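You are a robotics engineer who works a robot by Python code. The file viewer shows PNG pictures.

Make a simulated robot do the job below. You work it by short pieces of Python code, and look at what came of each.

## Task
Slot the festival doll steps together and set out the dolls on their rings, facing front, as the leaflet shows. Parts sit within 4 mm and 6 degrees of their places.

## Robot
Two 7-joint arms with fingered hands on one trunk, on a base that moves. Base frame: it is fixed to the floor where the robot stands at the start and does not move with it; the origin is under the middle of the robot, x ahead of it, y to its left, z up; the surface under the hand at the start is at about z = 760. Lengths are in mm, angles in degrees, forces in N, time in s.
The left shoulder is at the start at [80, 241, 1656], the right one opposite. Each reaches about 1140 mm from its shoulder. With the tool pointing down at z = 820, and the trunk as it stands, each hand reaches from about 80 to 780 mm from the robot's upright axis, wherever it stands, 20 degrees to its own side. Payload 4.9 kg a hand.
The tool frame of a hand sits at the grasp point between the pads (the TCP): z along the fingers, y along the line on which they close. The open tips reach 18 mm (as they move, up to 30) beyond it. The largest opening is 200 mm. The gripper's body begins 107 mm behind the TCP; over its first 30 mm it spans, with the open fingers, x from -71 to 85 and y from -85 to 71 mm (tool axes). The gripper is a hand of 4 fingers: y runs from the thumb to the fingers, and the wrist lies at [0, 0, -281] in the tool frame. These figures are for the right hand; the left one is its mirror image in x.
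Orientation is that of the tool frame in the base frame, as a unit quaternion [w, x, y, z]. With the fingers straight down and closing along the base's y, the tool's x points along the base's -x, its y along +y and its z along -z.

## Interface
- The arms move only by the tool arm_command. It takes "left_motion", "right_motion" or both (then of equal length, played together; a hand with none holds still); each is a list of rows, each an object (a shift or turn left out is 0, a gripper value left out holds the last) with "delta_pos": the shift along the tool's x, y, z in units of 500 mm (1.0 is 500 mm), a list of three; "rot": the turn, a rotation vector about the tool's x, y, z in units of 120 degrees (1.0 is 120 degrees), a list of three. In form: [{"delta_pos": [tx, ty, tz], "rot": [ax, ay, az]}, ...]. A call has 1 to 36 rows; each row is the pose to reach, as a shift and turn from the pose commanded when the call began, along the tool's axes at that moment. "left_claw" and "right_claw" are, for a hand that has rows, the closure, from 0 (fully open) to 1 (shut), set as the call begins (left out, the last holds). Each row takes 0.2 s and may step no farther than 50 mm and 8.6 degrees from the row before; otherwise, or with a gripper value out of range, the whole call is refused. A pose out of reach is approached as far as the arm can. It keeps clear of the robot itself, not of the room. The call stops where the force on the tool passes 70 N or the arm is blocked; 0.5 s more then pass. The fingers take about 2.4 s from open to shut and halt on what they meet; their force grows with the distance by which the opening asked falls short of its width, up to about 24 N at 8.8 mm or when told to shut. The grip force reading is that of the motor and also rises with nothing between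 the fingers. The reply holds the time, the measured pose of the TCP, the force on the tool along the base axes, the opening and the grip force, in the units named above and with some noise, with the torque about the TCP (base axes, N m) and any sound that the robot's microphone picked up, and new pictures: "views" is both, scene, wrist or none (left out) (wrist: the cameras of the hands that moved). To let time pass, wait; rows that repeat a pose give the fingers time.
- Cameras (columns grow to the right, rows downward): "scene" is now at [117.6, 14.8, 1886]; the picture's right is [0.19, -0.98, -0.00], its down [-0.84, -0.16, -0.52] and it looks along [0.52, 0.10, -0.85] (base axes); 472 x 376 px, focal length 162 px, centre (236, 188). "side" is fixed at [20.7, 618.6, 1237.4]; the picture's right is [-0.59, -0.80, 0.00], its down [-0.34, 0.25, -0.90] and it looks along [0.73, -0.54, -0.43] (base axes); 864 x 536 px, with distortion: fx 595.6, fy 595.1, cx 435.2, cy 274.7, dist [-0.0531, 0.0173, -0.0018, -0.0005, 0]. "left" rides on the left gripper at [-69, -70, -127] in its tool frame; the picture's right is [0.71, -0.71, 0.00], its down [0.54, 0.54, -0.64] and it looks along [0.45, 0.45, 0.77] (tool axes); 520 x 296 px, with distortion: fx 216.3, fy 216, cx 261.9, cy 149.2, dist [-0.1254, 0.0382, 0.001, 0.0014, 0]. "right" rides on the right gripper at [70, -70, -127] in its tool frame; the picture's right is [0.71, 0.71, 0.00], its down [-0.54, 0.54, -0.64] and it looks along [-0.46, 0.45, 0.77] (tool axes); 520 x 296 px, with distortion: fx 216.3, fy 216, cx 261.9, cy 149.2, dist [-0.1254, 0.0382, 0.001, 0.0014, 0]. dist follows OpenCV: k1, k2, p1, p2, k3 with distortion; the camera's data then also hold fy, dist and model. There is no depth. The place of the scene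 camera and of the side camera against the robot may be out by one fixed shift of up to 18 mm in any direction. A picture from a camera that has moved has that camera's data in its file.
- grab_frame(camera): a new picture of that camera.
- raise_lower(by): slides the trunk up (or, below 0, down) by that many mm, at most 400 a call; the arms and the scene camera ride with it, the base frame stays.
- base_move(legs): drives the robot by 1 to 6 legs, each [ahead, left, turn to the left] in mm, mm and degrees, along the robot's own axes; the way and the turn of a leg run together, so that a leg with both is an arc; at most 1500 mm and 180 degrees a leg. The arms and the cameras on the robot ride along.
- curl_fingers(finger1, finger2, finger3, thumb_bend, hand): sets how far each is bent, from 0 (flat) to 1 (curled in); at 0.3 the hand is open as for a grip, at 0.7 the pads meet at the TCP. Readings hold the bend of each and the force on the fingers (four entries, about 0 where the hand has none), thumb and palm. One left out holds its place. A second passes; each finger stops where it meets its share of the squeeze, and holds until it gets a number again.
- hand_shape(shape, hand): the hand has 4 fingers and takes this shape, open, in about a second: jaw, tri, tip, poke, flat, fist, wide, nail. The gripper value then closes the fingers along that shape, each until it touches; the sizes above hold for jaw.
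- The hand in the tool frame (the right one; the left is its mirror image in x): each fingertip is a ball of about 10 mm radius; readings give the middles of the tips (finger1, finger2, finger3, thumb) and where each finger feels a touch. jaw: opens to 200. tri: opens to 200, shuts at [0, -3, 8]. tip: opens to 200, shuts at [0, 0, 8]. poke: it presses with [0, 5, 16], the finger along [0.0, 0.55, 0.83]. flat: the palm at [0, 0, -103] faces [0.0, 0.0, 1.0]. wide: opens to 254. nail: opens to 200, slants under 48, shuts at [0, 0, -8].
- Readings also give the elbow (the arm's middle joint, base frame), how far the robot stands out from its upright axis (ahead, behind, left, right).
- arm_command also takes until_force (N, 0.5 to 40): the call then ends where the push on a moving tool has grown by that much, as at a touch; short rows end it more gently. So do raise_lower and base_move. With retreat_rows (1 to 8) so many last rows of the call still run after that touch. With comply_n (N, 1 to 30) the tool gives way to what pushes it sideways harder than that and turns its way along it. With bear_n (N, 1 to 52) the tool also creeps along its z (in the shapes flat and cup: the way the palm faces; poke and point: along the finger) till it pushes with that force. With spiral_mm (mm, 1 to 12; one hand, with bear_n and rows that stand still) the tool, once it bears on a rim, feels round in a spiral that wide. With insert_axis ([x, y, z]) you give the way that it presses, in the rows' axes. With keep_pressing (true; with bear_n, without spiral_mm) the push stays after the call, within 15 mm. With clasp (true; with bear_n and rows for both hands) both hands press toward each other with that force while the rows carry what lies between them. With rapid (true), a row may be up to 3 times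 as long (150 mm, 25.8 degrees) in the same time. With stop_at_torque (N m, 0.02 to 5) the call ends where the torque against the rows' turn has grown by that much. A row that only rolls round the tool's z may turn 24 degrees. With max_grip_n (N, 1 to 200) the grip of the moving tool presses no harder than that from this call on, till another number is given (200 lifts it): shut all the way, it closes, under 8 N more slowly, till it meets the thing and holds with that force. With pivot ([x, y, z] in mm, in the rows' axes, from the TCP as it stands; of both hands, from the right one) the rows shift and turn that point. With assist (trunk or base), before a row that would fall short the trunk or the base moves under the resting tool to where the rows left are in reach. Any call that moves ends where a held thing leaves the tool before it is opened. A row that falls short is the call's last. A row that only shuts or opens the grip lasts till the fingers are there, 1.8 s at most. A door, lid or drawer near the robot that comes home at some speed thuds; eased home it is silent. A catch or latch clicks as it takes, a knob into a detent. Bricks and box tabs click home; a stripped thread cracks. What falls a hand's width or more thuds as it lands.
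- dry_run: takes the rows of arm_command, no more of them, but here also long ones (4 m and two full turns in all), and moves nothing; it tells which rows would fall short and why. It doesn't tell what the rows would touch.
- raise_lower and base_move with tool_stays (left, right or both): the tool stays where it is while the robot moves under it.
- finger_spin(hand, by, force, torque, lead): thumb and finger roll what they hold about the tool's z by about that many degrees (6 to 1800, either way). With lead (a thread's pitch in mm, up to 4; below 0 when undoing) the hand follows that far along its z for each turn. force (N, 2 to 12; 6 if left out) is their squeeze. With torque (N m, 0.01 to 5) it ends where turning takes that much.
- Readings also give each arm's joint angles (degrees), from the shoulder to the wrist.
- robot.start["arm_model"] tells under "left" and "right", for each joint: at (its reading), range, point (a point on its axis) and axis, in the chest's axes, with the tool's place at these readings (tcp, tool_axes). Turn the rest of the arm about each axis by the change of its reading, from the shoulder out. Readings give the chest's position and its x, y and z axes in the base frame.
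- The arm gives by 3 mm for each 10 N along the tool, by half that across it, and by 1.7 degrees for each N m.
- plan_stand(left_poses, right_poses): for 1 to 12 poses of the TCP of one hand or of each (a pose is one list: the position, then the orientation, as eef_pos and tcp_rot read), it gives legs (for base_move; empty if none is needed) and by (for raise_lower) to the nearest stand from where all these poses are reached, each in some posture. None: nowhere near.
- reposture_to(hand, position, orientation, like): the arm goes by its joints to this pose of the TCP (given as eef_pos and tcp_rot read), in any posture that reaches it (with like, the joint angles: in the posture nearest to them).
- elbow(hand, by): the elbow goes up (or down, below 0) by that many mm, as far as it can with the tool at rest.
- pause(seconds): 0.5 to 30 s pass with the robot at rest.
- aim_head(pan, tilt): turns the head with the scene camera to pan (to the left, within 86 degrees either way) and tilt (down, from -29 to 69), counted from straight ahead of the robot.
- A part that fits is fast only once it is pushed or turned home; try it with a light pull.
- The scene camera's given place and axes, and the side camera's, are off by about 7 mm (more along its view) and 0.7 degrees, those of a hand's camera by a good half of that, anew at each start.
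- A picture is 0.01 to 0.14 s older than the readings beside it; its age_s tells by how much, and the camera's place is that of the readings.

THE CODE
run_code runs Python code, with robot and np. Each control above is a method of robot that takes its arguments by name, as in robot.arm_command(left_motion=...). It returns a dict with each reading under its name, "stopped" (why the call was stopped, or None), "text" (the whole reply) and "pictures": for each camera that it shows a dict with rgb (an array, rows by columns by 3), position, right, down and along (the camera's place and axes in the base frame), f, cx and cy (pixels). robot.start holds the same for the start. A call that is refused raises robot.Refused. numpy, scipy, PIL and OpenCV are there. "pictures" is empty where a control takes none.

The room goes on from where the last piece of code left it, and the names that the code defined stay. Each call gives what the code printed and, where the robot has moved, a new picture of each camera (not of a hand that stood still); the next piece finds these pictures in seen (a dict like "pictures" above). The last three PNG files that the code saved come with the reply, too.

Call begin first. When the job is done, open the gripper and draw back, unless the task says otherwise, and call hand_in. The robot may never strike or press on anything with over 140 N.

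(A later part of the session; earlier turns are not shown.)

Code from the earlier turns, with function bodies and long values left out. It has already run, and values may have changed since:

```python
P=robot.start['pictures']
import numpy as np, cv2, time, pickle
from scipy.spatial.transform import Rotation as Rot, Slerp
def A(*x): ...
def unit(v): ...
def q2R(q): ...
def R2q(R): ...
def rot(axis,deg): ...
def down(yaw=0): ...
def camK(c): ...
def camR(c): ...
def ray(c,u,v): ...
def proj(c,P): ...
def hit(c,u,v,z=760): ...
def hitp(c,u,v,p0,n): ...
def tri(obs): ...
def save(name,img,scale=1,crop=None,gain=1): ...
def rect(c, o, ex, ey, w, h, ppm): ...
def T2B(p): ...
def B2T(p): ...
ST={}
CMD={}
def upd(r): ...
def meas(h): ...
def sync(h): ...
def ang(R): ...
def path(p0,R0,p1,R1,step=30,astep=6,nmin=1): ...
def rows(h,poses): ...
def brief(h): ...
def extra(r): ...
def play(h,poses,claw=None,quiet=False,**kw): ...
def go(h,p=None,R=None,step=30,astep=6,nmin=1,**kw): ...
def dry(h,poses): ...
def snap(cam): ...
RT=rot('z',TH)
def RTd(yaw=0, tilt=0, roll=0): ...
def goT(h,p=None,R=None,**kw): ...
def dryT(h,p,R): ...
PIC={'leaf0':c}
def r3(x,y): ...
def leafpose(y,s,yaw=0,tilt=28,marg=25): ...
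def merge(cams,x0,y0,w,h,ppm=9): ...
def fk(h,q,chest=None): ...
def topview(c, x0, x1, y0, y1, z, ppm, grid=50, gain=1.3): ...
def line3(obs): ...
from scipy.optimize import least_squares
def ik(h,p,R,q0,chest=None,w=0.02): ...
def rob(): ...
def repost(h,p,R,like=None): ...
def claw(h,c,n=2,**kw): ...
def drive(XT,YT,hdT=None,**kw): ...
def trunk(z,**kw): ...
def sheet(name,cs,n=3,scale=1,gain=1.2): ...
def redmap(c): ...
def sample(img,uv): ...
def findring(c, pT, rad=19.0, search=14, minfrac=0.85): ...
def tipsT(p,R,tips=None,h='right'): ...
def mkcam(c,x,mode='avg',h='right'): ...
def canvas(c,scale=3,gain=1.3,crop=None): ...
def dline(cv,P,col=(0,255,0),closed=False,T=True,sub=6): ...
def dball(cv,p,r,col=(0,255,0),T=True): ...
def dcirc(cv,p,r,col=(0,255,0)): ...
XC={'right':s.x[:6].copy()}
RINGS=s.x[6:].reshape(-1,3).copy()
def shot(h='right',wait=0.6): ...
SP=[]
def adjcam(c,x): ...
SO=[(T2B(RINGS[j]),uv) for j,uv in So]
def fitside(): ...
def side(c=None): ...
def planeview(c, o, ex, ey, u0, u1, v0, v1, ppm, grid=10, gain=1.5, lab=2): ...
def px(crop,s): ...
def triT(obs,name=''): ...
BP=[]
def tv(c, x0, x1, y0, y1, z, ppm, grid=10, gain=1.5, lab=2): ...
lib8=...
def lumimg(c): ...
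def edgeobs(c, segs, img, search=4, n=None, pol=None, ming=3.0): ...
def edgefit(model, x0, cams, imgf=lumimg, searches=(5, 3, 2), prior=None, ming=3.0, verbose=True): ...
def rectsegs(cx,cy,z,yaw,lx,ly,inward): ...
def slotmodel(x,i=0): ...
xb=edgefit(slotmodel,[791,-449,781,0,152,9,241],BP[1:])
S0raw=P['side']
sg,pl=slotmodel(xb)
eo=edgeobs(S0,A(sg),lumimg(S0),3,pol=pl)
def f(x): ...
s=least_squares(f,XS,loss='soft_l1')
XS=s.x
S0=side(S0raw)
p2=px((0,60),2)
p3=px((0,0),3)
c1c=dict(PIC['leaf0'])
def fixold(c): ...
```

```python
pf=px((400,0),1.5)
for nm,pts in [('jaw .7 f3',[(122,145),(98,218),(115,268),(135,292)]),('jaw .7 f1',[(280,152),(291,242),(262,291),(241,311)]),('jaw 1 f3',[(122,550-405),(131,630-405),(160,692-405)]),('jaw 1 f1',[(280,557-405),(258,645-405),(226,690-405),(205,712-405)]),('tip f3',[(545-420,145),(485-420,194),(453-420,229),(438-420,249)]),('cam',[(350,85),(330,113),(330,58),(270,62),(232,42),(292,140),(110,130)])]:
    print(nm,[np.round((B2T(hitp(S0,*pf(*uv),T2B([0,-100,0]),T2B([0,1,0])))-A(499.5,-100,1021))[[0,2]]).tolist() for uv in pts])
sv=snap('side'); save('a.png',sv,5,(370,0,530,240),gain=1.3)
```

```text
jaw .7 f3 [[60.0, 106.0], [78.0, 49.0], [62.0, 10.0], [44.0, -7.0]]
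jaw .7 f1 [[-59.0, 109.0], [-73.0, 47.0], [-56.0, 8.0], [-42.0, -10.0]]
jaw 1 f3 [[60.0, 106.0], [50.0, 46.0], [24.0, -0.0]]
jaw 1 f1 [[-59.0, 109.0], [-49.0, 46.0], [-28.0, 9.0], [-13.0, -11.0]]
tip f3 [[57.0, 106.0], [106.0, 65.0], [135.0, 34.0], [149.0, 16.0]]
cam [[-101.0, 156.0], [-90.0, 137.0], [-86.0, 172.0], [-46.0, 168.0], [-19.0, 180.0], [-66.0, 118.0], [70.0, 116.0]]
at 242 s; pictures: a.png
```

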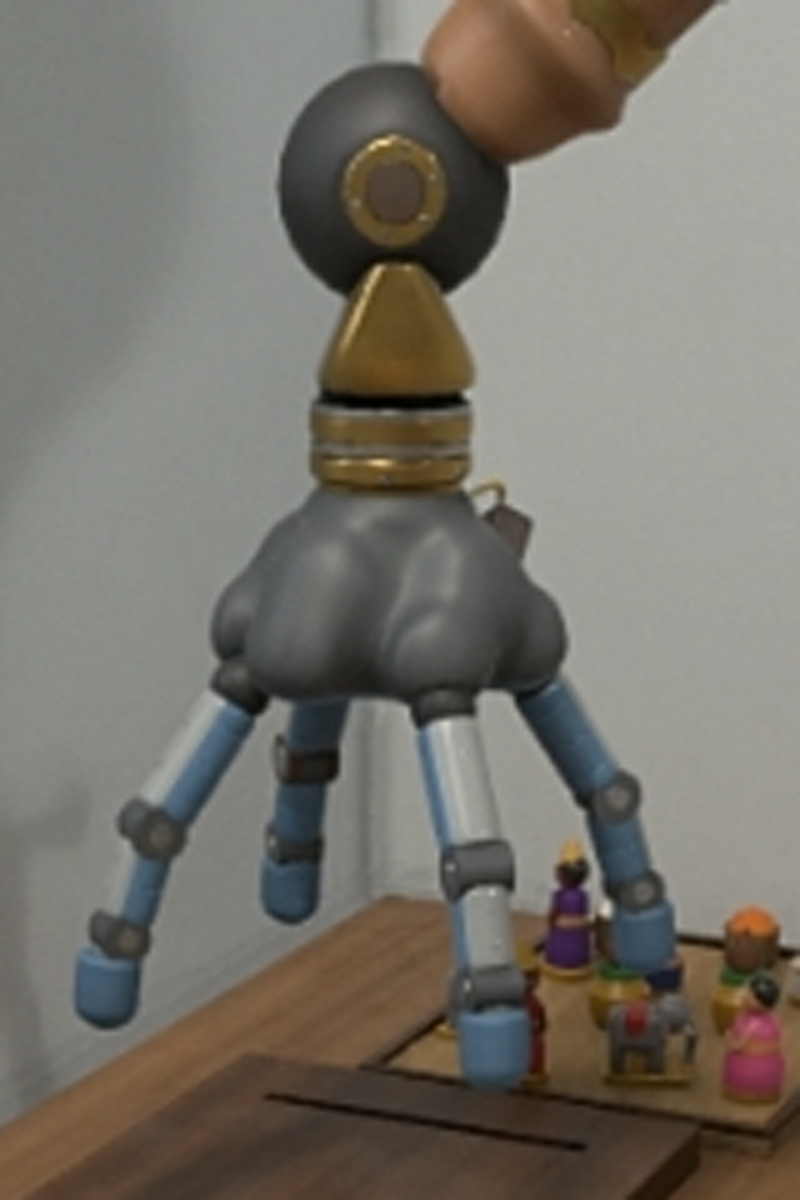

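```python
lib9=r'''
def handballs(h='right',tips=None):
    tips=A(ST[h+'_fingertips']) if tips is None else A(tips); B=[]
    for t in tips:
        r=np.hypot(t[0],t[1]); e=A(t[0],t[1],0)/max(r,1e-6)
        k=np.clip((110-r)/70,0,1)
        dip=t+e*(19*k+2*(1-k))+A(0,0,-17*k-26*(1-k)); pip=e*np.interp(r,[10,39,60,110,146],[49.5,75,86,95,106])+A(0,0,np.interp(r,[10,110,146],[-46,-56,-65])); mcp=e*59.5+A(0,0,-107)
        B+=[(t,12),((t+dip)/2,13),(dip,12),((dip+pip)/2,10),(pip,13),((pip+mcp)/2,11),(mcp,13),(e*48+A(0,0,-128),28)]
    s=1 if h=='right' else -1
    B+=[(A(0,0,-140),40),(A(0,0,-190),33),(A(0,0,-225),33),(A(0,0,-281),46),(A(70*s,-70,-135),18),(A(76*s,-76,-148),20),(A(60*s,-60,-165),12)]
    return np.array([b[0] for b in B]),A([b[1] for b in B])
def boxd(P,lo,hi):
    d=np.maximum(A(lo)-P,P-A(hi)); return np.linalg.norm(np.maximum(d,0),axis=1)+np.minimum(d.max(1),0)
def leafd(P):
    poly=A([[405,764],[608,764],[570,1032],[558,1032]]); q=P[:,[0,2]]; dm=np.full(len(P),1e9); ins=np.ones(len(P),bool)
    for i in range(4):
        a,b=poly[i],poly[(i+1)%4]; t=np.clip((q-a)@(b-a)/((b-a)@(b-a)),0,1)
        dm=np.minimum(dm,np.linalg.norm(q-a-t[:,None]*(b-a),axis=1)); ins&=((b-a)[0]*(q-a)[:,1]-(b-a)[1]*(q-a)[:,0])>0
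    dm[ins]=0; dy=np.maximum(np.maximum(-814-P[:,1],P[:,1]+383),0); return np.hypot(dm,dy)
def envd(P):
    return dict(wall=980-P[:,0],rwall=P[:,1]+940,sill=boxd(P,[940,-304,953],[1100,1000,984]),leaf=leafd(P),table=boxd(P,[353,-945,700],[980,2000,764]),
      sidetab=boxd(P,[-700,-945,0],[350,-403,830]),leaf2=boxd(P,[-80,-945,760],[355,-760,1045]),brass=boxd(P,[540,290,760],[920,680,930]),dish=boxd(P,[515,-350,760],[625,-250,795]))
def clear(pT,R,h='right',tips=None):
    Bp,Br=handballs(h,tips); P=A(pT)+Bp@(RT.T@R).T
    d={k:float((v-Br).min()) for k,v in envd(P).items()}; k=min(d,key=d.get); return d[k],k
def armclear(h='right',q=None,chest=None):
    pts=fk(h,ST[h+'_joint angles'] if q is None else q,chest)[0]@RT
    P=np.vstack([np.linspace(pts[1],pts[3],8),np.linspace(pts[3],pts[5],10)]); Br=np.r_[np.full(8,65.),np.linspace(62,46,10)]
    d={k:float((v-Br).min()) for k,v in envd(P).items()}; k=min(d,key=d.get); return round(d[k]),k
def mv(p=None,R=None,h='right',marg=8,check=True,step=30,astep=7,**kw):
    p0,R0=CMD[h]; p1=p0 if p is None else T2B(p); R1=R0 if R is None else R
    ps=path(p0,R0,p1,R1,step,astep)
    if check:
        d=min(clear(B2T(a),b,h) for a,b in ps)
        assert d[0]>marg,('clearance',d)
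        if np.linalg.norm(p1-p0)>25 or ang(R0.T@R1)>5:
            t=dry(h,path(p0,R0,p1,R1,60,15)); assert 'every row' in t,t
    kw.setdefault('quiet',True)
    r=play(h,ps,**kw)
    if r['stopped']: print('STOPPED',r['stopped'],extra(r))
    elif kw['quiet'] and any(w in extra(r) for w in('sound','hear','short','click','thud')): print('  >',extra(r))
    ac=armclear(h)
    if ac[0]<40: print('arm near',ac)
    return r
def cur(h='right'): return B2T(CMD[h][0])
def st(h='right'):
    p,R=meas(h); print(brief(h)); print('   cmd',cur(h),'tips',ST[h+'_fingertips'],'ff',ST[h+'_finger forces'],'tq',B2T(ST[h+'_ft_torque']),{k:v for k,v in ST.items() if 'touch' in k and k.startswith(h)})
'''
open('lib9.py','w').write(lib9); exec(lib9)
mv((760,-300,1000),RTd(-46.4))
mv((700,-100,1150))
trunk(1510); print(brief('right')); print(brief('left'))
claw('right',0.86,quiet=True)
mv((717.1,129.5,975),RTd(-46.4)); st()
c=shot(); PIC['preR']=c
```

```text
trunk  None [85.0, -66.3, 1509.7]
right t=250.1 T=[ 700.65  -98.12 1004.7 ] F_T=[ 0.76 -0.06  0.5 ] w=200.0 gf=0.1 J=[38.7, 77.5, -107.6, 100.3, 73.9, -75.5, 34.0] elbT=[ 573.06 -476.74 1401.5 ] stop=None
left t=250.1 T=[  7.75 462.95 753.8 ] F_T=[-0.7  0.6 -0.3] w=200.0 gf=0.0 J=[75.8, -18.0, 9.9, 108.3, 3.4, -90.5, 84.8] elbT=[  56.77   53.74 1072.8 ] stop=None
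right t=256.2 T=[716.51 131.29 974.9 ] F_T=[ 0.58 -0.19  1.3 ] w=28.4 gf=0.0 J=[8.4, 73.1, -100.3, 70.9, 76.8, -75.1, 34.2] elbT=[ 587.94 -248.96 1372.6 ] stop=None
   cmd [717.1 129.5 975. ] tips [[22.6, 0.4, 8.9], [0.4, 24.2, 8.0], [-23.9, -0.6, 7.9], [-0.2, -23.6, 7.5]] ff [0.0, 0.0, 0.0, 0.0, 0.0, 0.1] tq [ 0.    0.02 -0.02] {}
at 257 s; pictures: scene, right, left, side
```

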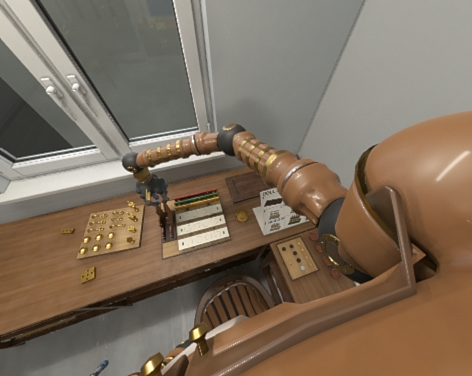

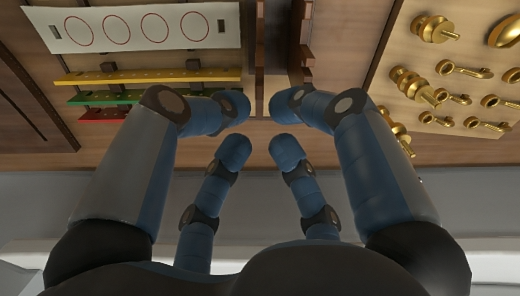

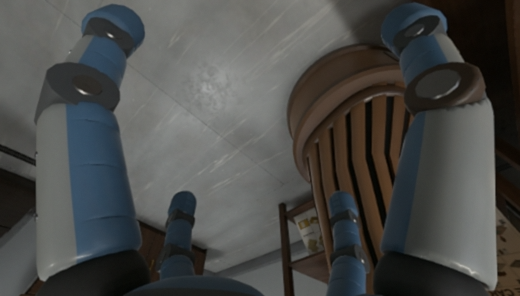

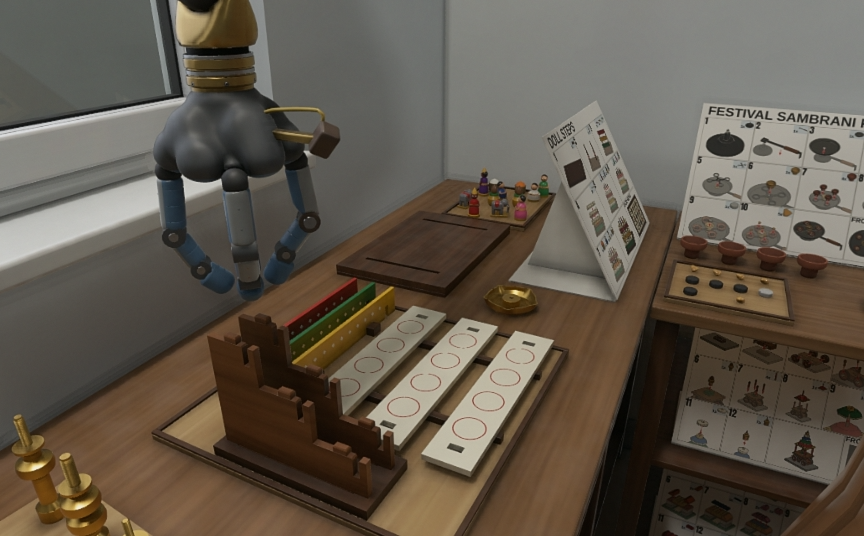

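```python
PW=dict(h=[44,89.5,135],ten=(18,168,10))
def panelprof():
    p=[(0,0)]
    for k in range(3):
        u=62*k; h=PW['h'][k]
        p+=[(u,h),(u+8,h),(u+8,h-22.5),(u+15.5,h-22.5),(u+15.5,h),(u+22,h),(u+22,h+7),(u+38,h+7),(u+38,h),(u+62,h)]
    a,b,d=PW['ten']
    p+=[(186,0),(b,0),(b,-d),(a,-d),(a,0)]
    return A(p)
def pose6(x): return A(x[:3]),rot('z',x[3])@rot('y',x[4])@rot('x',x[5])
def dpanel(cv,x,col=(0,255,0),sides=(-4,4)):
    o_,R=pose6(x); pr=panelprof()
    for v in sides: dline(cv,o_+np.c_[pr[:,0],np.full(len(pr),v),pr[:,1]]@R.T,col,closed=True,sub=1)
xR=A(554.1,133.55,781.5,-1.4,0,0); xL=A(554.9,177.8,781.5,-1.3,0,0)
cv=canvas(PIC['preR'],8,1.6,(215,0,335,135)); dpanel(cv,xR); dpanel(cv,xL); save('a.png',cv['im'])
cv=canvas(S0,5,1.6,(190,300,420,530)); dpanel(cv,xR,sides=(4,)); dpanel(cv,xL,sides=(4,)); save('b.png',cv['im'])
print(B2T(PIC['preR']['tool'][0]),np.degrees(Rot.from_matrix(PIC['preR']['tool'][1]@RTd(-46.4).T).as_rotvec()))
```

```text
[718.17 129.09 974.99] [-0.12 -0.06 -0.  ]
at 257 s; pictures: a.png, b.png
```

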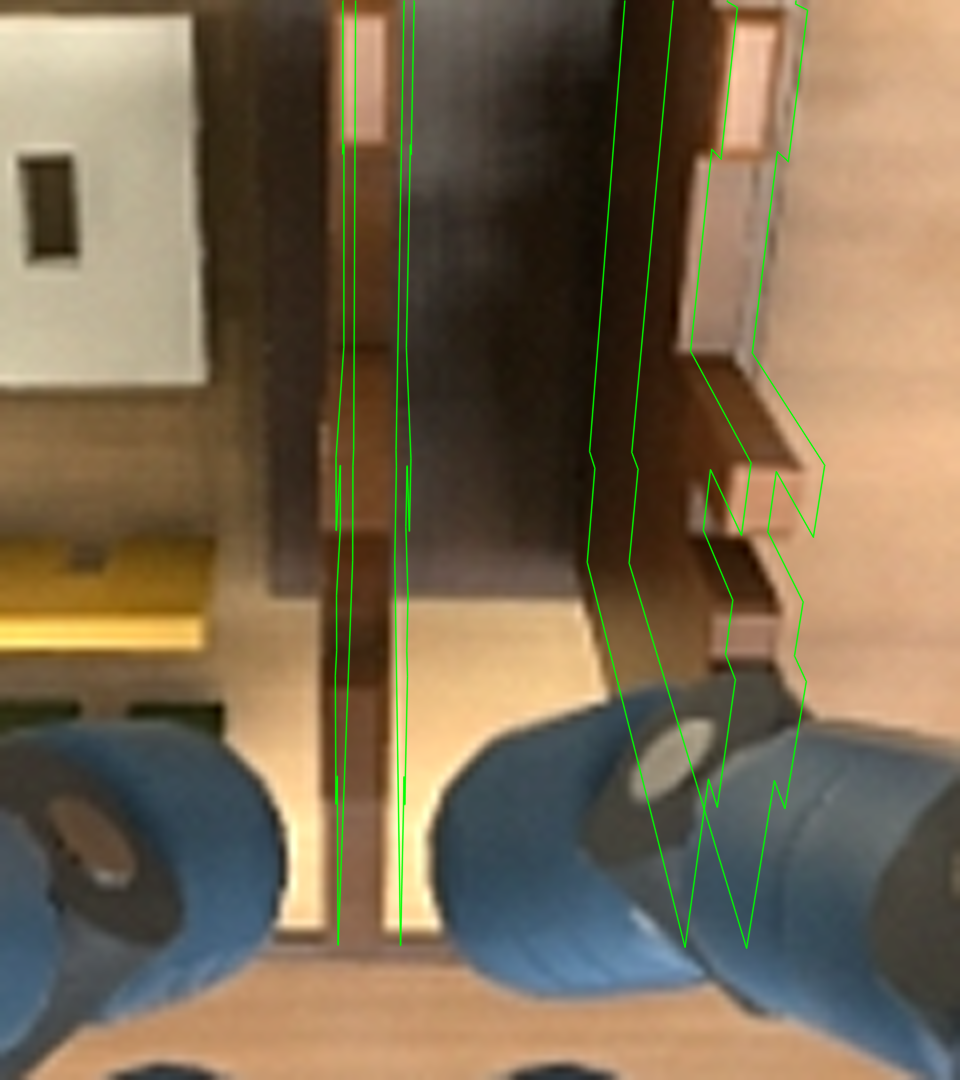

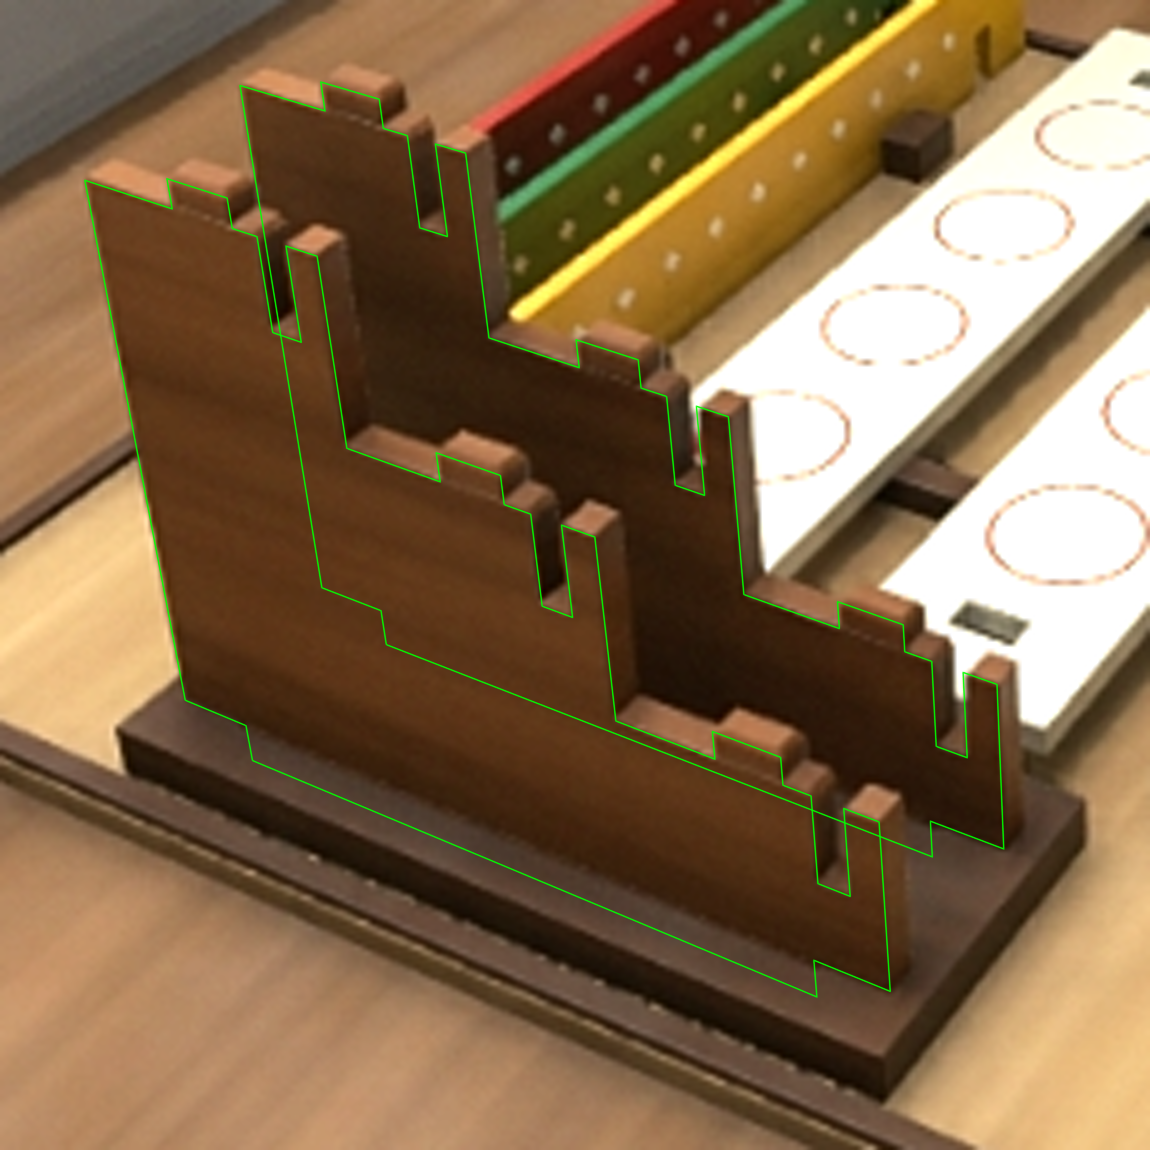

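```python
def ringshift(c,rings=None):
    rings=RINGS if rings is None else rings
    D=[]
    for g in rings:
        f=findring(c,g,search=5,minfrac=0.7)
        if f is not None and f[2]<0.6: D.append(f[0]-g)
    return A(D)
c=PIC['preR']
for m in('cam','tcp','avg'):
    cc=mkcam(c,XC['right'],m); print(m,B2T(cc['tool'][0]),ringshift(cc)[:,:2].tolist())
print(proj(c,c['tool'][0]+c['tool'][1]@A(0,0,8)),proj(c,c['tool'][0]+c['tool'][1]@A(17,-17,8)))
for nm,L in(('SP',SP),('BP',BP)):
  for k in L:
    a,b=mkcam(k,XC['right'],'cam'),mkcam(k,XC['right'],'tcp'); d1,d2=ringshift(a),ringshift(b)
    print(nm,B2T(b['tool'][0]-a['tool'][0]),d1.mean(0) if len(d1) else None,d2.mean(0) if len(d2) else None)
for i in range(4):
    mv(cur()+A(0,0,4 if i%2==0 else -4)); k=shot(); a,b=mkcam(k,XC['right'],'cam'),mkcam(k,XC['right'],'tcp')
    print(B2T(a['tool'][0]),B2T(b['tool'][0]),ringshift(a).mean(0),ringshift(b).mean(0),B2T(fk('right',k['J'])[1]))
```

```text
cam [718.24 128.76 974.98] [[1.2043817704027333, -1.7768569339082276], [0.9999613460649925, -2.2360618062503033], [0.9630055779422264, -2.195631228780343], [0.876049993461379, -1.9606286089802865]]
tcp [718.11 129.41 975.  ] [[0.6117810677452553, -0.8573333326238455], [0.3695517278638363, -1.283536183448449], [0.29638631284888106, -1.1855764831317686], [0.17519405226516938, -0.8693773104928226]]
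avg [718.17 129.09 974.99] [[0.9080822095028225, -1.3170919381844044], [0.6847263854688208, -1.7597223166518052], [0.6296402194554958, -1.6904320540865143], [0.5255314155327824, -1.414739859564449]]
[259.86 129.21] [260.01 101.84]
SP [-0.55  0.55 -1.21] [ 0.16 -0.5   0.  ] [-0.2  -0.97  0.  ]
SP [-1.12  1.65 -0.03] [ 1.16 -2.59  0.  ] [ 0.22 -0.73  0.  ]
SP [-1.56  0.4  -0.1 ] [ 1.55 -1.16  0.  ] [-0.5  -0.74  0.  ]
SP [ 0.01 -0.08 -0.94] [ 0.61 -1.1   0.  ] [ 0.44 -0.52  0.  ]
SP [ 0.29 -0.07  0.13] [0.85 0.26 0.  ] [ 1.39 -0.16  0.  ]
BP [-0.93 -1.1   0.32] [-0.52  0.42  0.  ] [-1.39 -0.27  0.  ]
BP [-0.66  0.99  0.05] None None
BP [-1.41 -0.45  0.03] None None
BP [-1.36  1.12 -1.53] None None
BP [-0.11 -0.17 -0.46] None None
BP [-0.28  1.28 -2.07] None None
BP [-0.42  1.3   0.52] [-2.81  2.03  0.  ] [-3.47  4.73  0.  ]
BP [-0.51  0.67  0.48] None None
[716.86 129.41 979.21] [718.62 130.16 979.2 ] [-1.02 -1.66  0.  ] [ 0.37 -0.29  0.  ] [714.88 129.92 981.78]
[717.46 129.45 975.35] [717.91 128.61 974.5 ] [-0.09 -1.85  0.  ] [-0.01 -1.72  0.  ] [715.42 129.75 977.53]
[717.95 128.33 978.03] [718.39 129.72 978.5 ] [ 0.44 -1.96  0.  ] [ 0.57 -0.2   0.  ] [714.52 129.44 981.61]
[718.58 129.11 973.85] [717.91 130.09 974.9 ] [ 0.03 -0.56  0.  ] [-0.52 -0.32  0.  ] [715.25 130.42 977.9 ]
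at 261 s; pictures: scene, side
```

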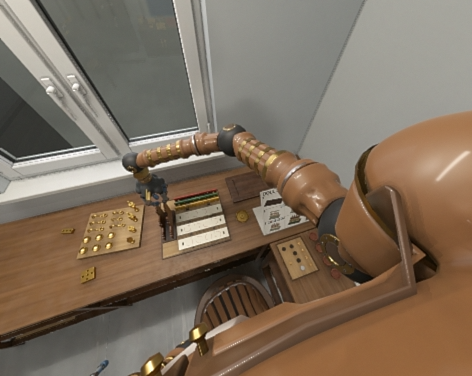

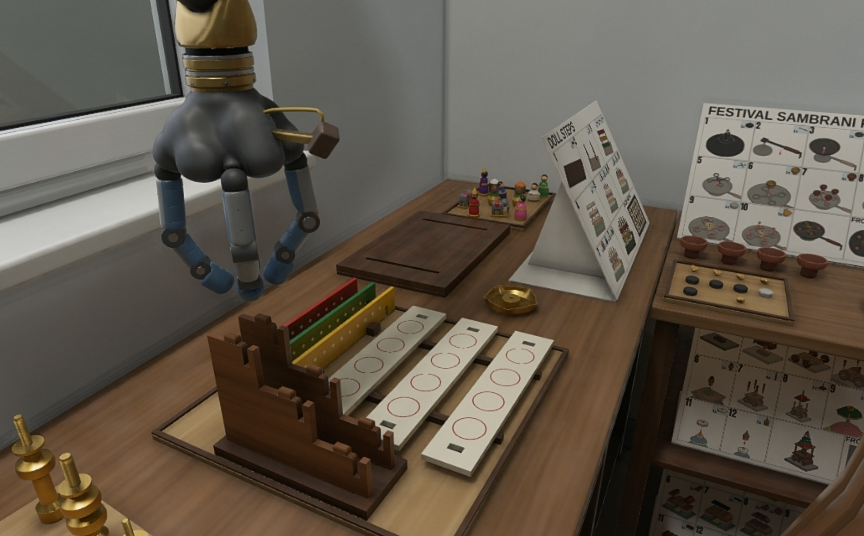

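```python
mv((716.3,128.8,945))
r=mv((716.3,128.8,914),step=6,until_force=3,quiet=False); st()
c=shot(); save('a.png',c,3,gain=1.4); save('b.png',snap('side'),4,(150,200,420,450),gain=1.5)
```

```text
> right joints allow a turn about the tool's z of: [150.0, -200.0]
right t=263.9 T=[716.49 128.92 913.5 ] F_T=[ 0.22 -0.01 -0.2 ] w=28.4 gf=0.0 J=[6.2, 68.7, -101.4, 64.5, 74.7, -71.2, 31.4] elbT=[ 574.89 -232.4  1337.6 ] stop=None
   cmd [716.3 128.8 914. ] tips [[22.6, 0.4, 8.9], [0.4, 24.2, 8.0], [-23.9, -0.6, 7.9], [-0.2, -23.6, 7.5]] ff [0.0, 0.0, 0.0, 0.1, 0.1, 0.0] tq [-0.05  0.05  0.02] {}
at 264 s; pictures: scene, right, side, a.png, b.png
```

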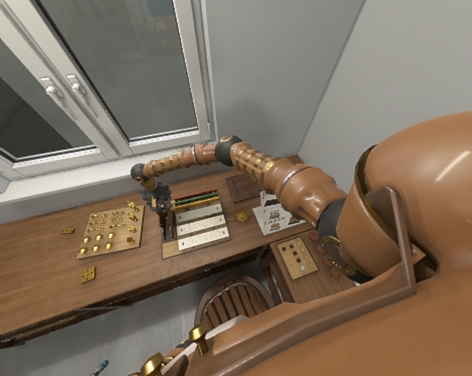

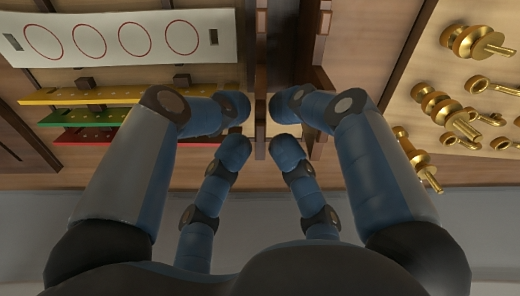

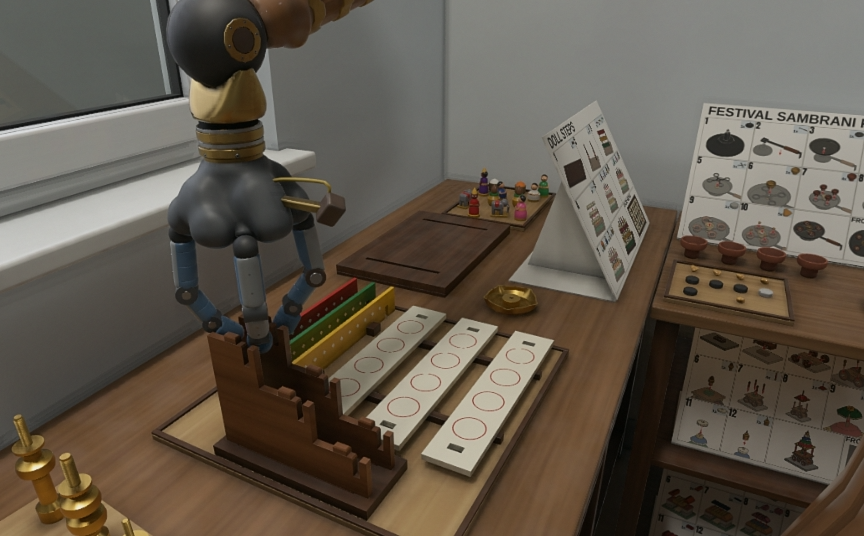

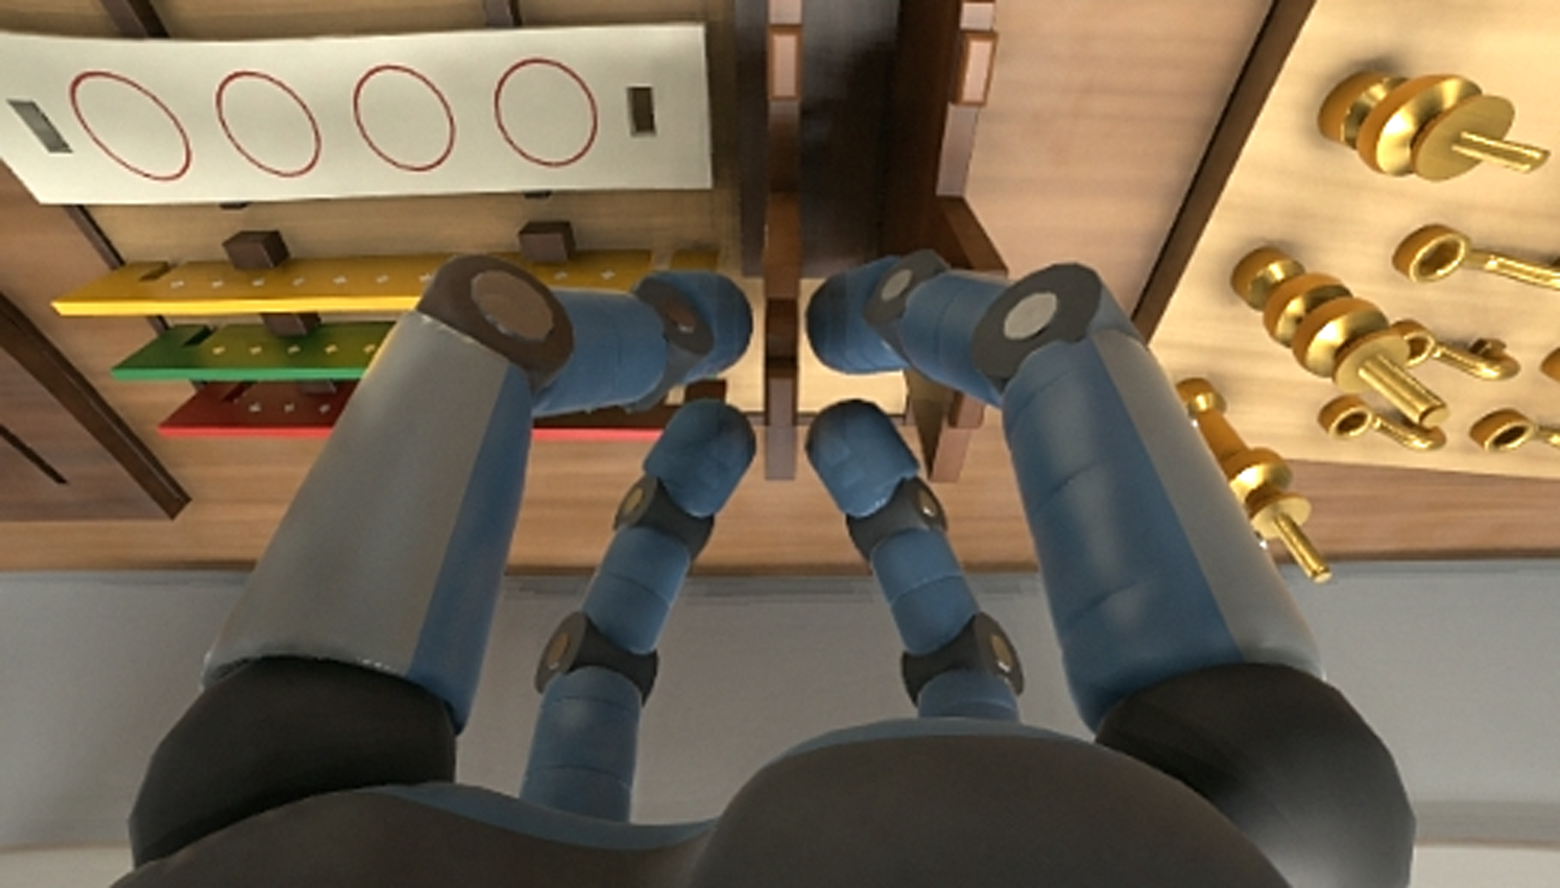

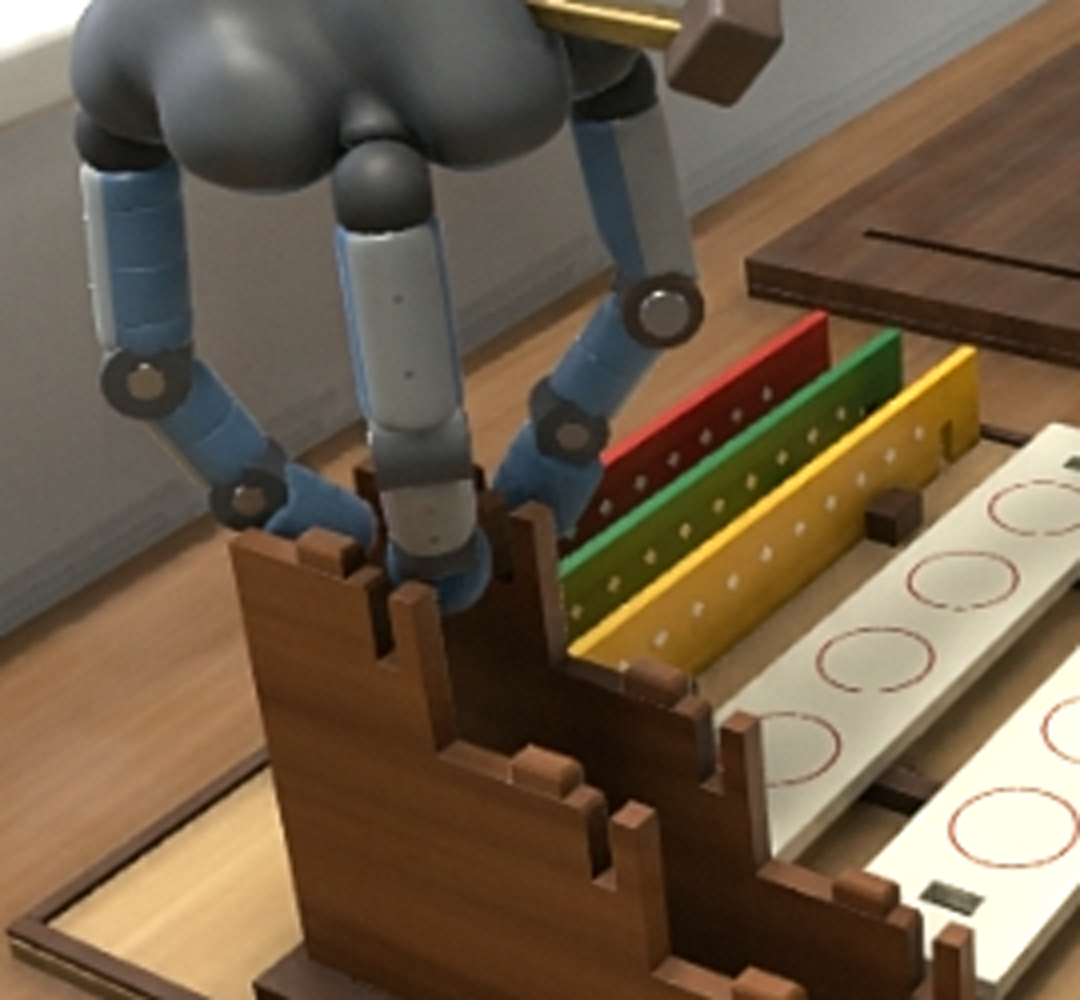

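```python
r=claw('right',1.0,n=4,max_grip_n=18); st(); print(r['text'])
```

```text
> right joints allow a turn about the tool's z of: [150.0, -200.0]
right t=266.1 T=[716.95 129.35 913.2 ] F_T=[-0.23 -0.44  0.5 ] w=15.2 gf=18.3 J=[6.4, 68.7, -101.5, 64.8, 74.6, -71.1, 31.6] elbT=[ 578.07 -235.79 1342.3 ] stop=None
   cmd [716.3 128.8 914. ] tips [[13.4, 2.0, 5.5], [1.5, 13.1, 7.5], [-11.7, -3.0, 5.7], [0.2, -15.0, 5.9]] ff [16.6, 16.1, 14.9, 0.0, 15.0, 0.0] tq [ 0.01 -0.03  0.05] {'right_touch': [[8.5, -0.5, 5.5], [-0.3, 8.0, 7.0], [-6.5, -0.6, 6.0], [3.5, -10.8, 6.1]]}
time_s: 266.1
left_eef_pos: [-212.1, 412.7, 752.9]
left_tcp_rot: [-0.001, 0.866, -0.499, 0.001]
left_force: [-0.9, -0.2, -0.5]
left_mean force: [-0.09, 0.03, 0.08]
left_ft_torque: [0.01, 0.03, 0.04]
left_gripper_width: 200.0
left_finger_force: 0.0
left_shape: jaw
left_bend: [0.3, 0.3, 0.3, 0.3]
left_finger forces: [0.0, 0.0, 0.1, 0.0, 0.0, 0.0]
left_fingertips: [[-110.3, -0.3, 7.7], [0.0, 109.6, 8.7], [110.2, -0.7, 7.6], [-0.5, -110.6, 8.6]]
left_joint angles: [75.8, -18.0, 9.9, 108.4, 3.4, -90.6, 84.8]
left_elbow: [28.5, 71.5, 1069.5]
right_eef_pos: [572.3, 450.8, 913.2]
right_tcp_rot: [0.0, 0.159, 0.987, -0.001]
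right_force: [0.0, -0.5, 0.5]
right_mean force: [0.12, 0.1, -0.04]
right_ft_torque: [0.02, -0.02, 0.05]
right_gripper_width: 15.2
right_finger_force: 18.3
right_shape: jaw
right_bend: [0.7, 0.69, 0.7, 0.67]
right_finger forces: [16.6, 16.1, 14.9, 0.0, 15.0, 0.0]
right_fingertips: [[13.4, 2.0, 5.5], [1.5, 13.1, 7.5], [-11.7, -3.0, 5.7], [0.2, -15.0, 5.9]]
right_touch: [[8.5, -0.5, 5.5], [-0.3, 8.0, 7.0], [-6.5, -0.6, 6.0], [3.5, -10.8, 6.1]]
right_joint angles: [6.4, 68.7, -101.5, 64.8, 74.6, -71.1, 31.6]
right_elbow: [621.1, 63.2, 1342.3]
right joints allow a turn about the tool's z of: [150.0, -200.0]
trunk travel left (down, up): [-527.0, 313.0]
robot x, y, heading: [81.4, -70.8, 39.7]
stands out: [781.0, 300.0, 679.0, 328.0]
chest position: [85.2, -64.2, 1509.8]
chest axes: [[0.7655, 0.6434, -0.0031], [-0.6434, 0.7655, -0.001], [0.0017, 0.0028, 1.0]]
head pan, tilt: [-30.1, 54.9]
at 266 s; pictures: scene, right, side
```

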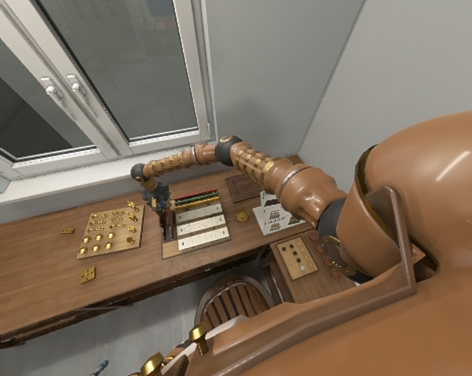

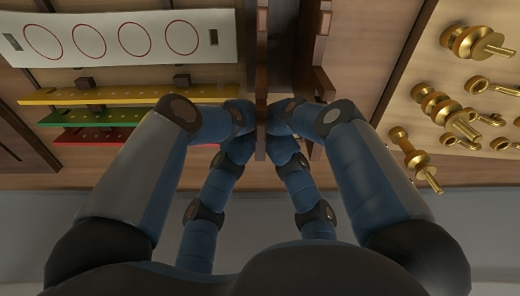

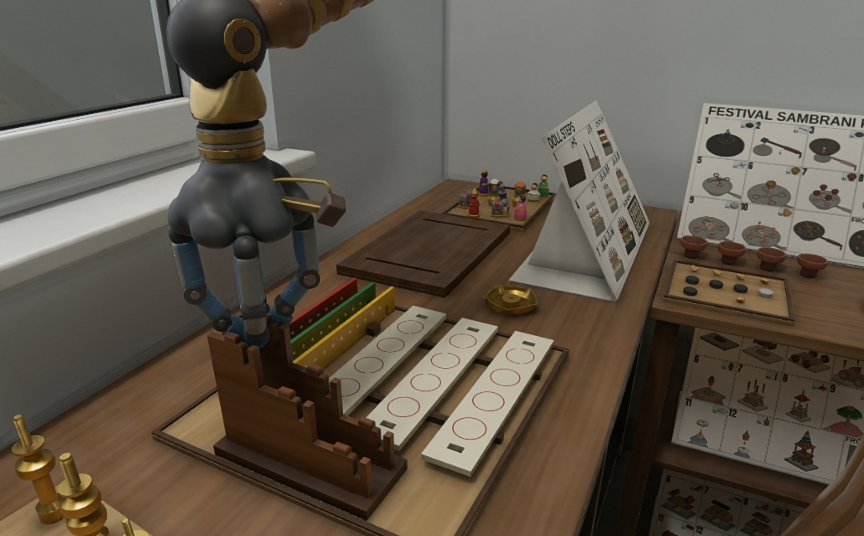

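```python
def mf(h='right',t=0.8):
    r=upd(robot.pause(seconds=t)); return B2T(r.get(h+'_mean force',r[h+'_force']))
mv(cur()+A(0,0,20),step=4,until_force=10); print(mf())
mv(cur()+A(0,0,25),step=8); print(mf()); st()
cR=shot(); sR=side()
pg=B2T(cR['tool'][0]); print(pg)
x=xR+A(0,0,45,0,0,0)
cv=canvas(sR,5,1.6,(200,270,430,500)); dpanel(cv,x,sides=(4,)); save('a.png',cv['im'])
cv=canvas(cR,6,1.6,(200,0,330,180)); dpanel(cv,x); save('b.png',cv['im'])
```

```text
[-0.35 -0.14 -1.  ]
[ 0.28 -0.42 -0.93]
right t=270.6 T=[717.16 128.68 957.8 ] F_T=[ 0.54  0.17 -1.  ] w=15.7 gf=18.2 J=[8.1, 72.1, -100.7, 69.8, 76.1, -74.2, 33.8] elbT=[ 586.84 -248.26 1364.5 ] stop=None
   cmd [716.3 128.8 959. ] tips [[14.9, 0.6, 6.1], [1.5, 13.1, 7.5], [-11.7, -3.0, 5.7], [0.2, -15.0, 5.9]] ff [21.1, 18.9, 21.0, 0.0, 17.6, 0.0] tq [-0.04 -0.05  0.02] {'right_touch': [[9.4, -2.2, 6.0], [-1.8, 8.4, 6.7], [-7.2, 1.6, 6.6], [4.4, -10.4, 5.7]]}
[716.56 128.79 957.4 ]
at 271 s; pictures: scene, right, side, a.png, b.png
```

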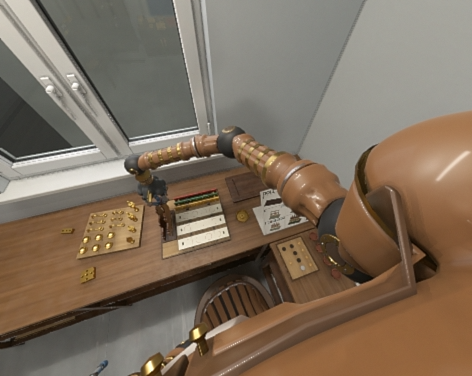

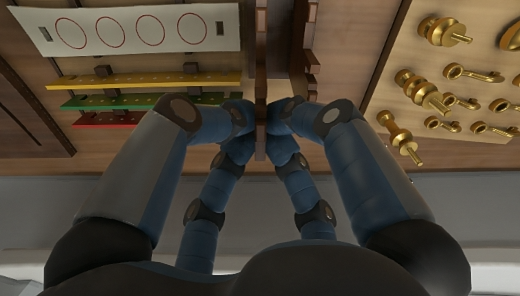

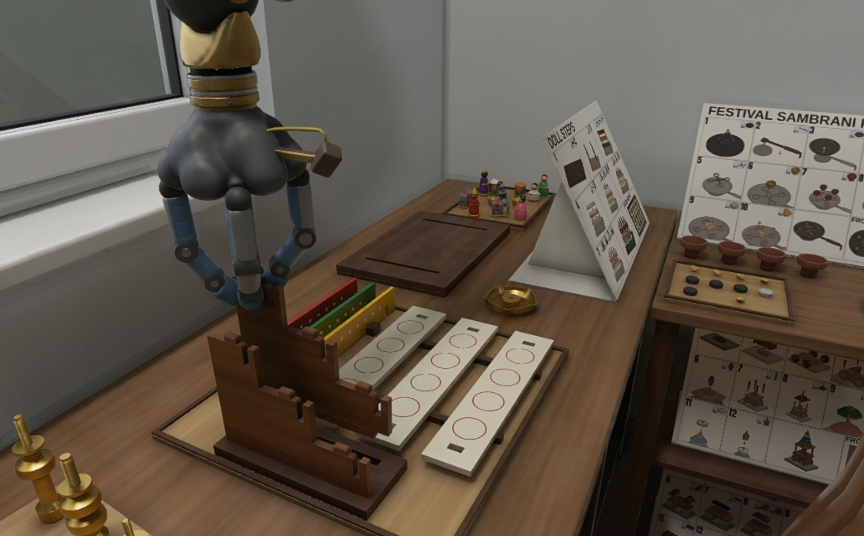

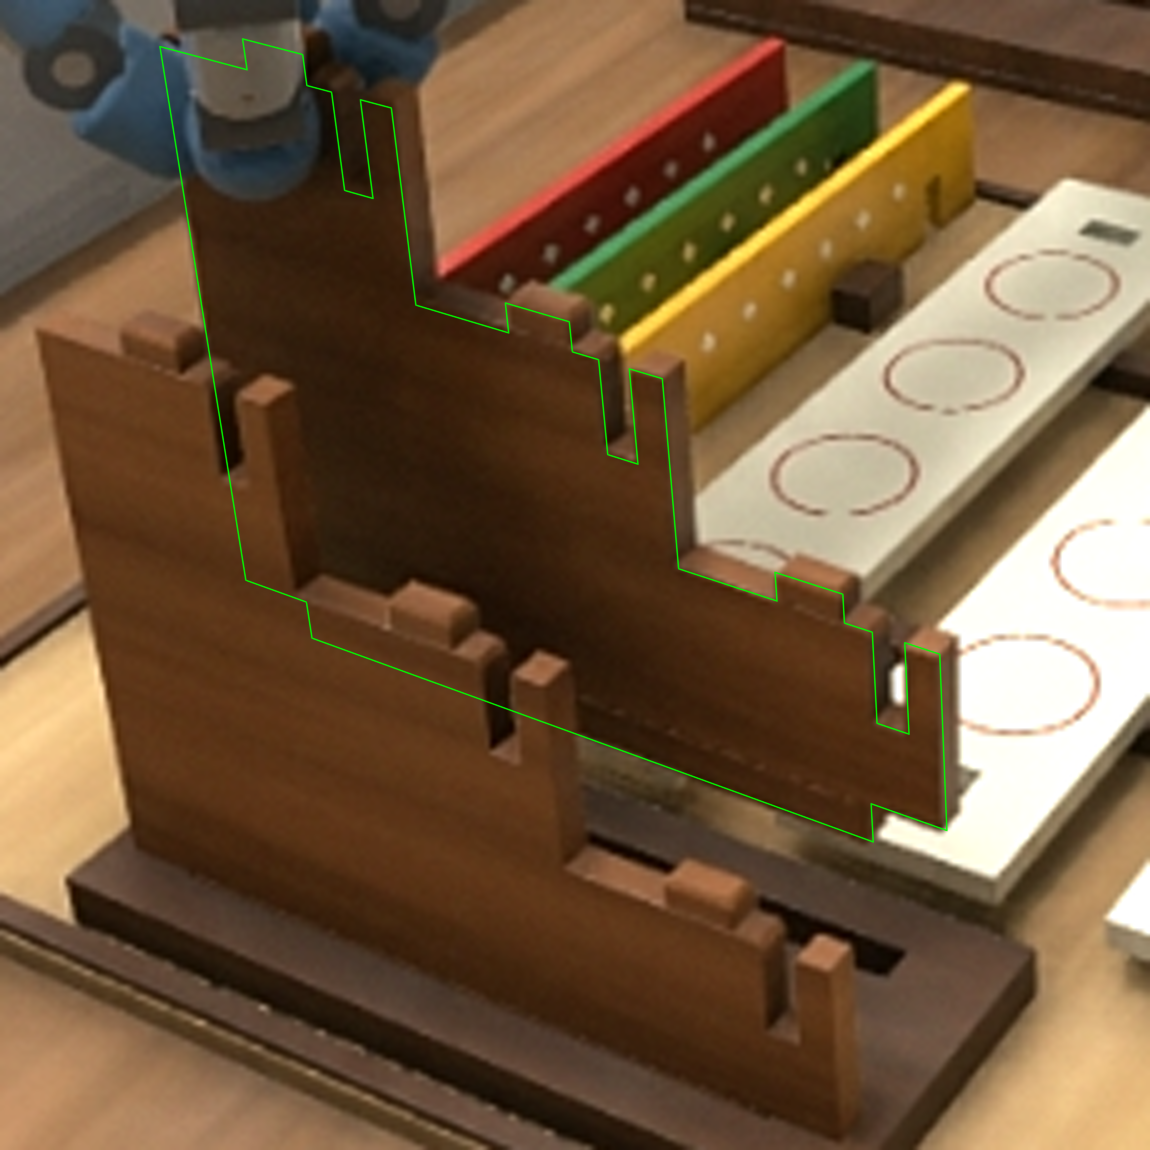

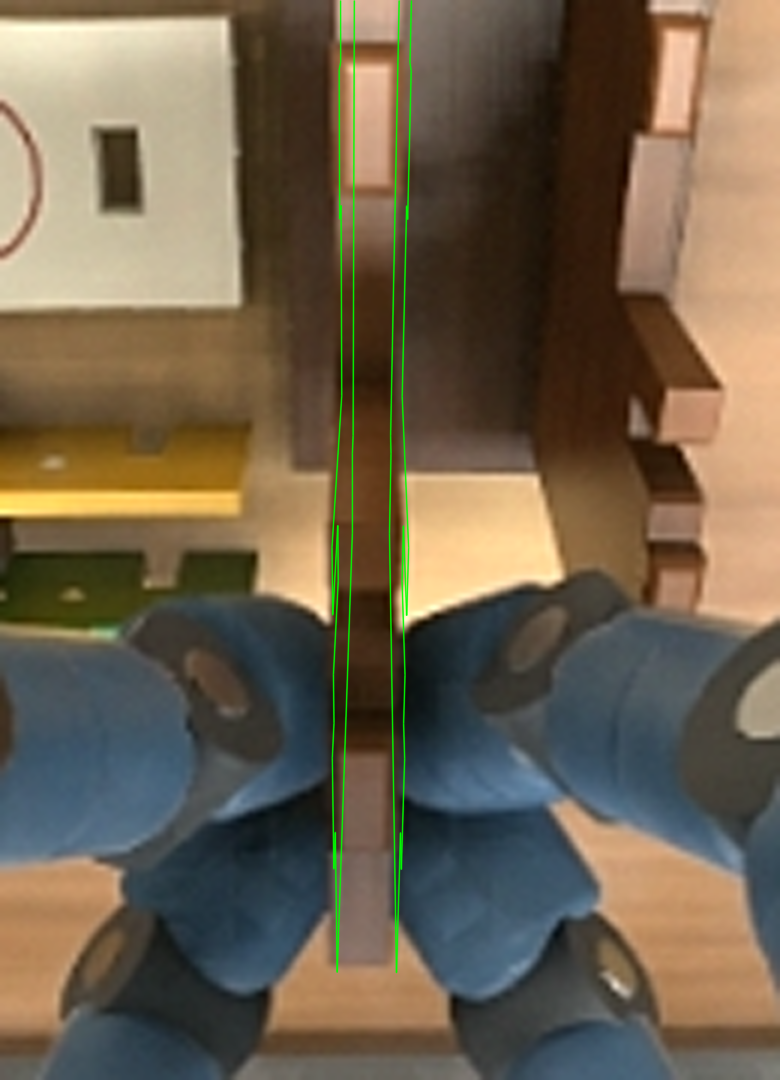

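```python
mv((716.3,128.8,1020),step=20)
mv((760,-420,1020),RTd(-44.92),step=30)
mv((861,-569.7,1000),step=25)
mv((861,-569.7,930),step=15); st()
c1_=shot(); s1_=side(); print(B2T(c1_['tool'][0]))
def inhand(c,x):
    # part pose x (table frame) -> in the tool frame of shot c
    o_,R=pose6(x); p,Rt=c['tool']; return Rt.T@(T2B(o_)-p),Rt.T@RT@R
def fromhand(tool,ih):
    p,Rt=tool; R=RT.T@Rt@ih[1]; return np.r_[B2T(p+Rt@ih[0]),Rot.from_matrix(R).as_euler('ZYX',degrees=True)]
IH=inhand(cR,xR+A(0,-0.6,44,0,0,0)); x=fromhand(c1_['tool'],IH); print(x)
def dsegs(cv,sg,col=(0,255,255)):
    for a,b in sg: dline(cv,[a,b],col)
cv=canvas(s1_,8,1.8,(380,110,530,250)); dpanel(cv,x,sides=(4,)); dsegs(cv,slotmodel(xb)[0]); save('a.png',cv['im'])
cv=canvas(c1_,3,1.6); dpanel(cv,x); dsegs(cv,slotmodel(xb)[0]); save('b.png',cv['im'])
```

```text
right t=282.0 T=[ 861.28 -570.3   928.9 ] F_T=[ 0.15  0.71 -0.5 ] w=15.6 gf=17.6 J=[61.0, 74.5, -107.7, 58.7, 85.3, -66.9, -31.8] elbT=[ 478.5 -617.3 1376.7] stop=None
   cmd [ 861.  -569.7  930. ] tips [[14.3, 2.3, 5.7], [1.1, 13.0, 6.5], [-11.7, -3.0, 5.7], [-0.4, -14.9, 5.5]] ff [21.4, 21.1, 22.4, 0.0, 19.7, 0.1] tq [ 0.01 -0.05  0.  ] {'right_touch': [[9.7, -2.4, 6.2], [-1.5, 8.3, 6.4], [-7.2, 0.6, 5.9], [4.2, -9.6, 5.9]]}
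[ 860.78 -570.7   929.32]
[ 698.35 -569.75  797.33   -0.08   -0.03    0.23]
at 283 s; pictures: scene, right, side, a.png, b.png
```

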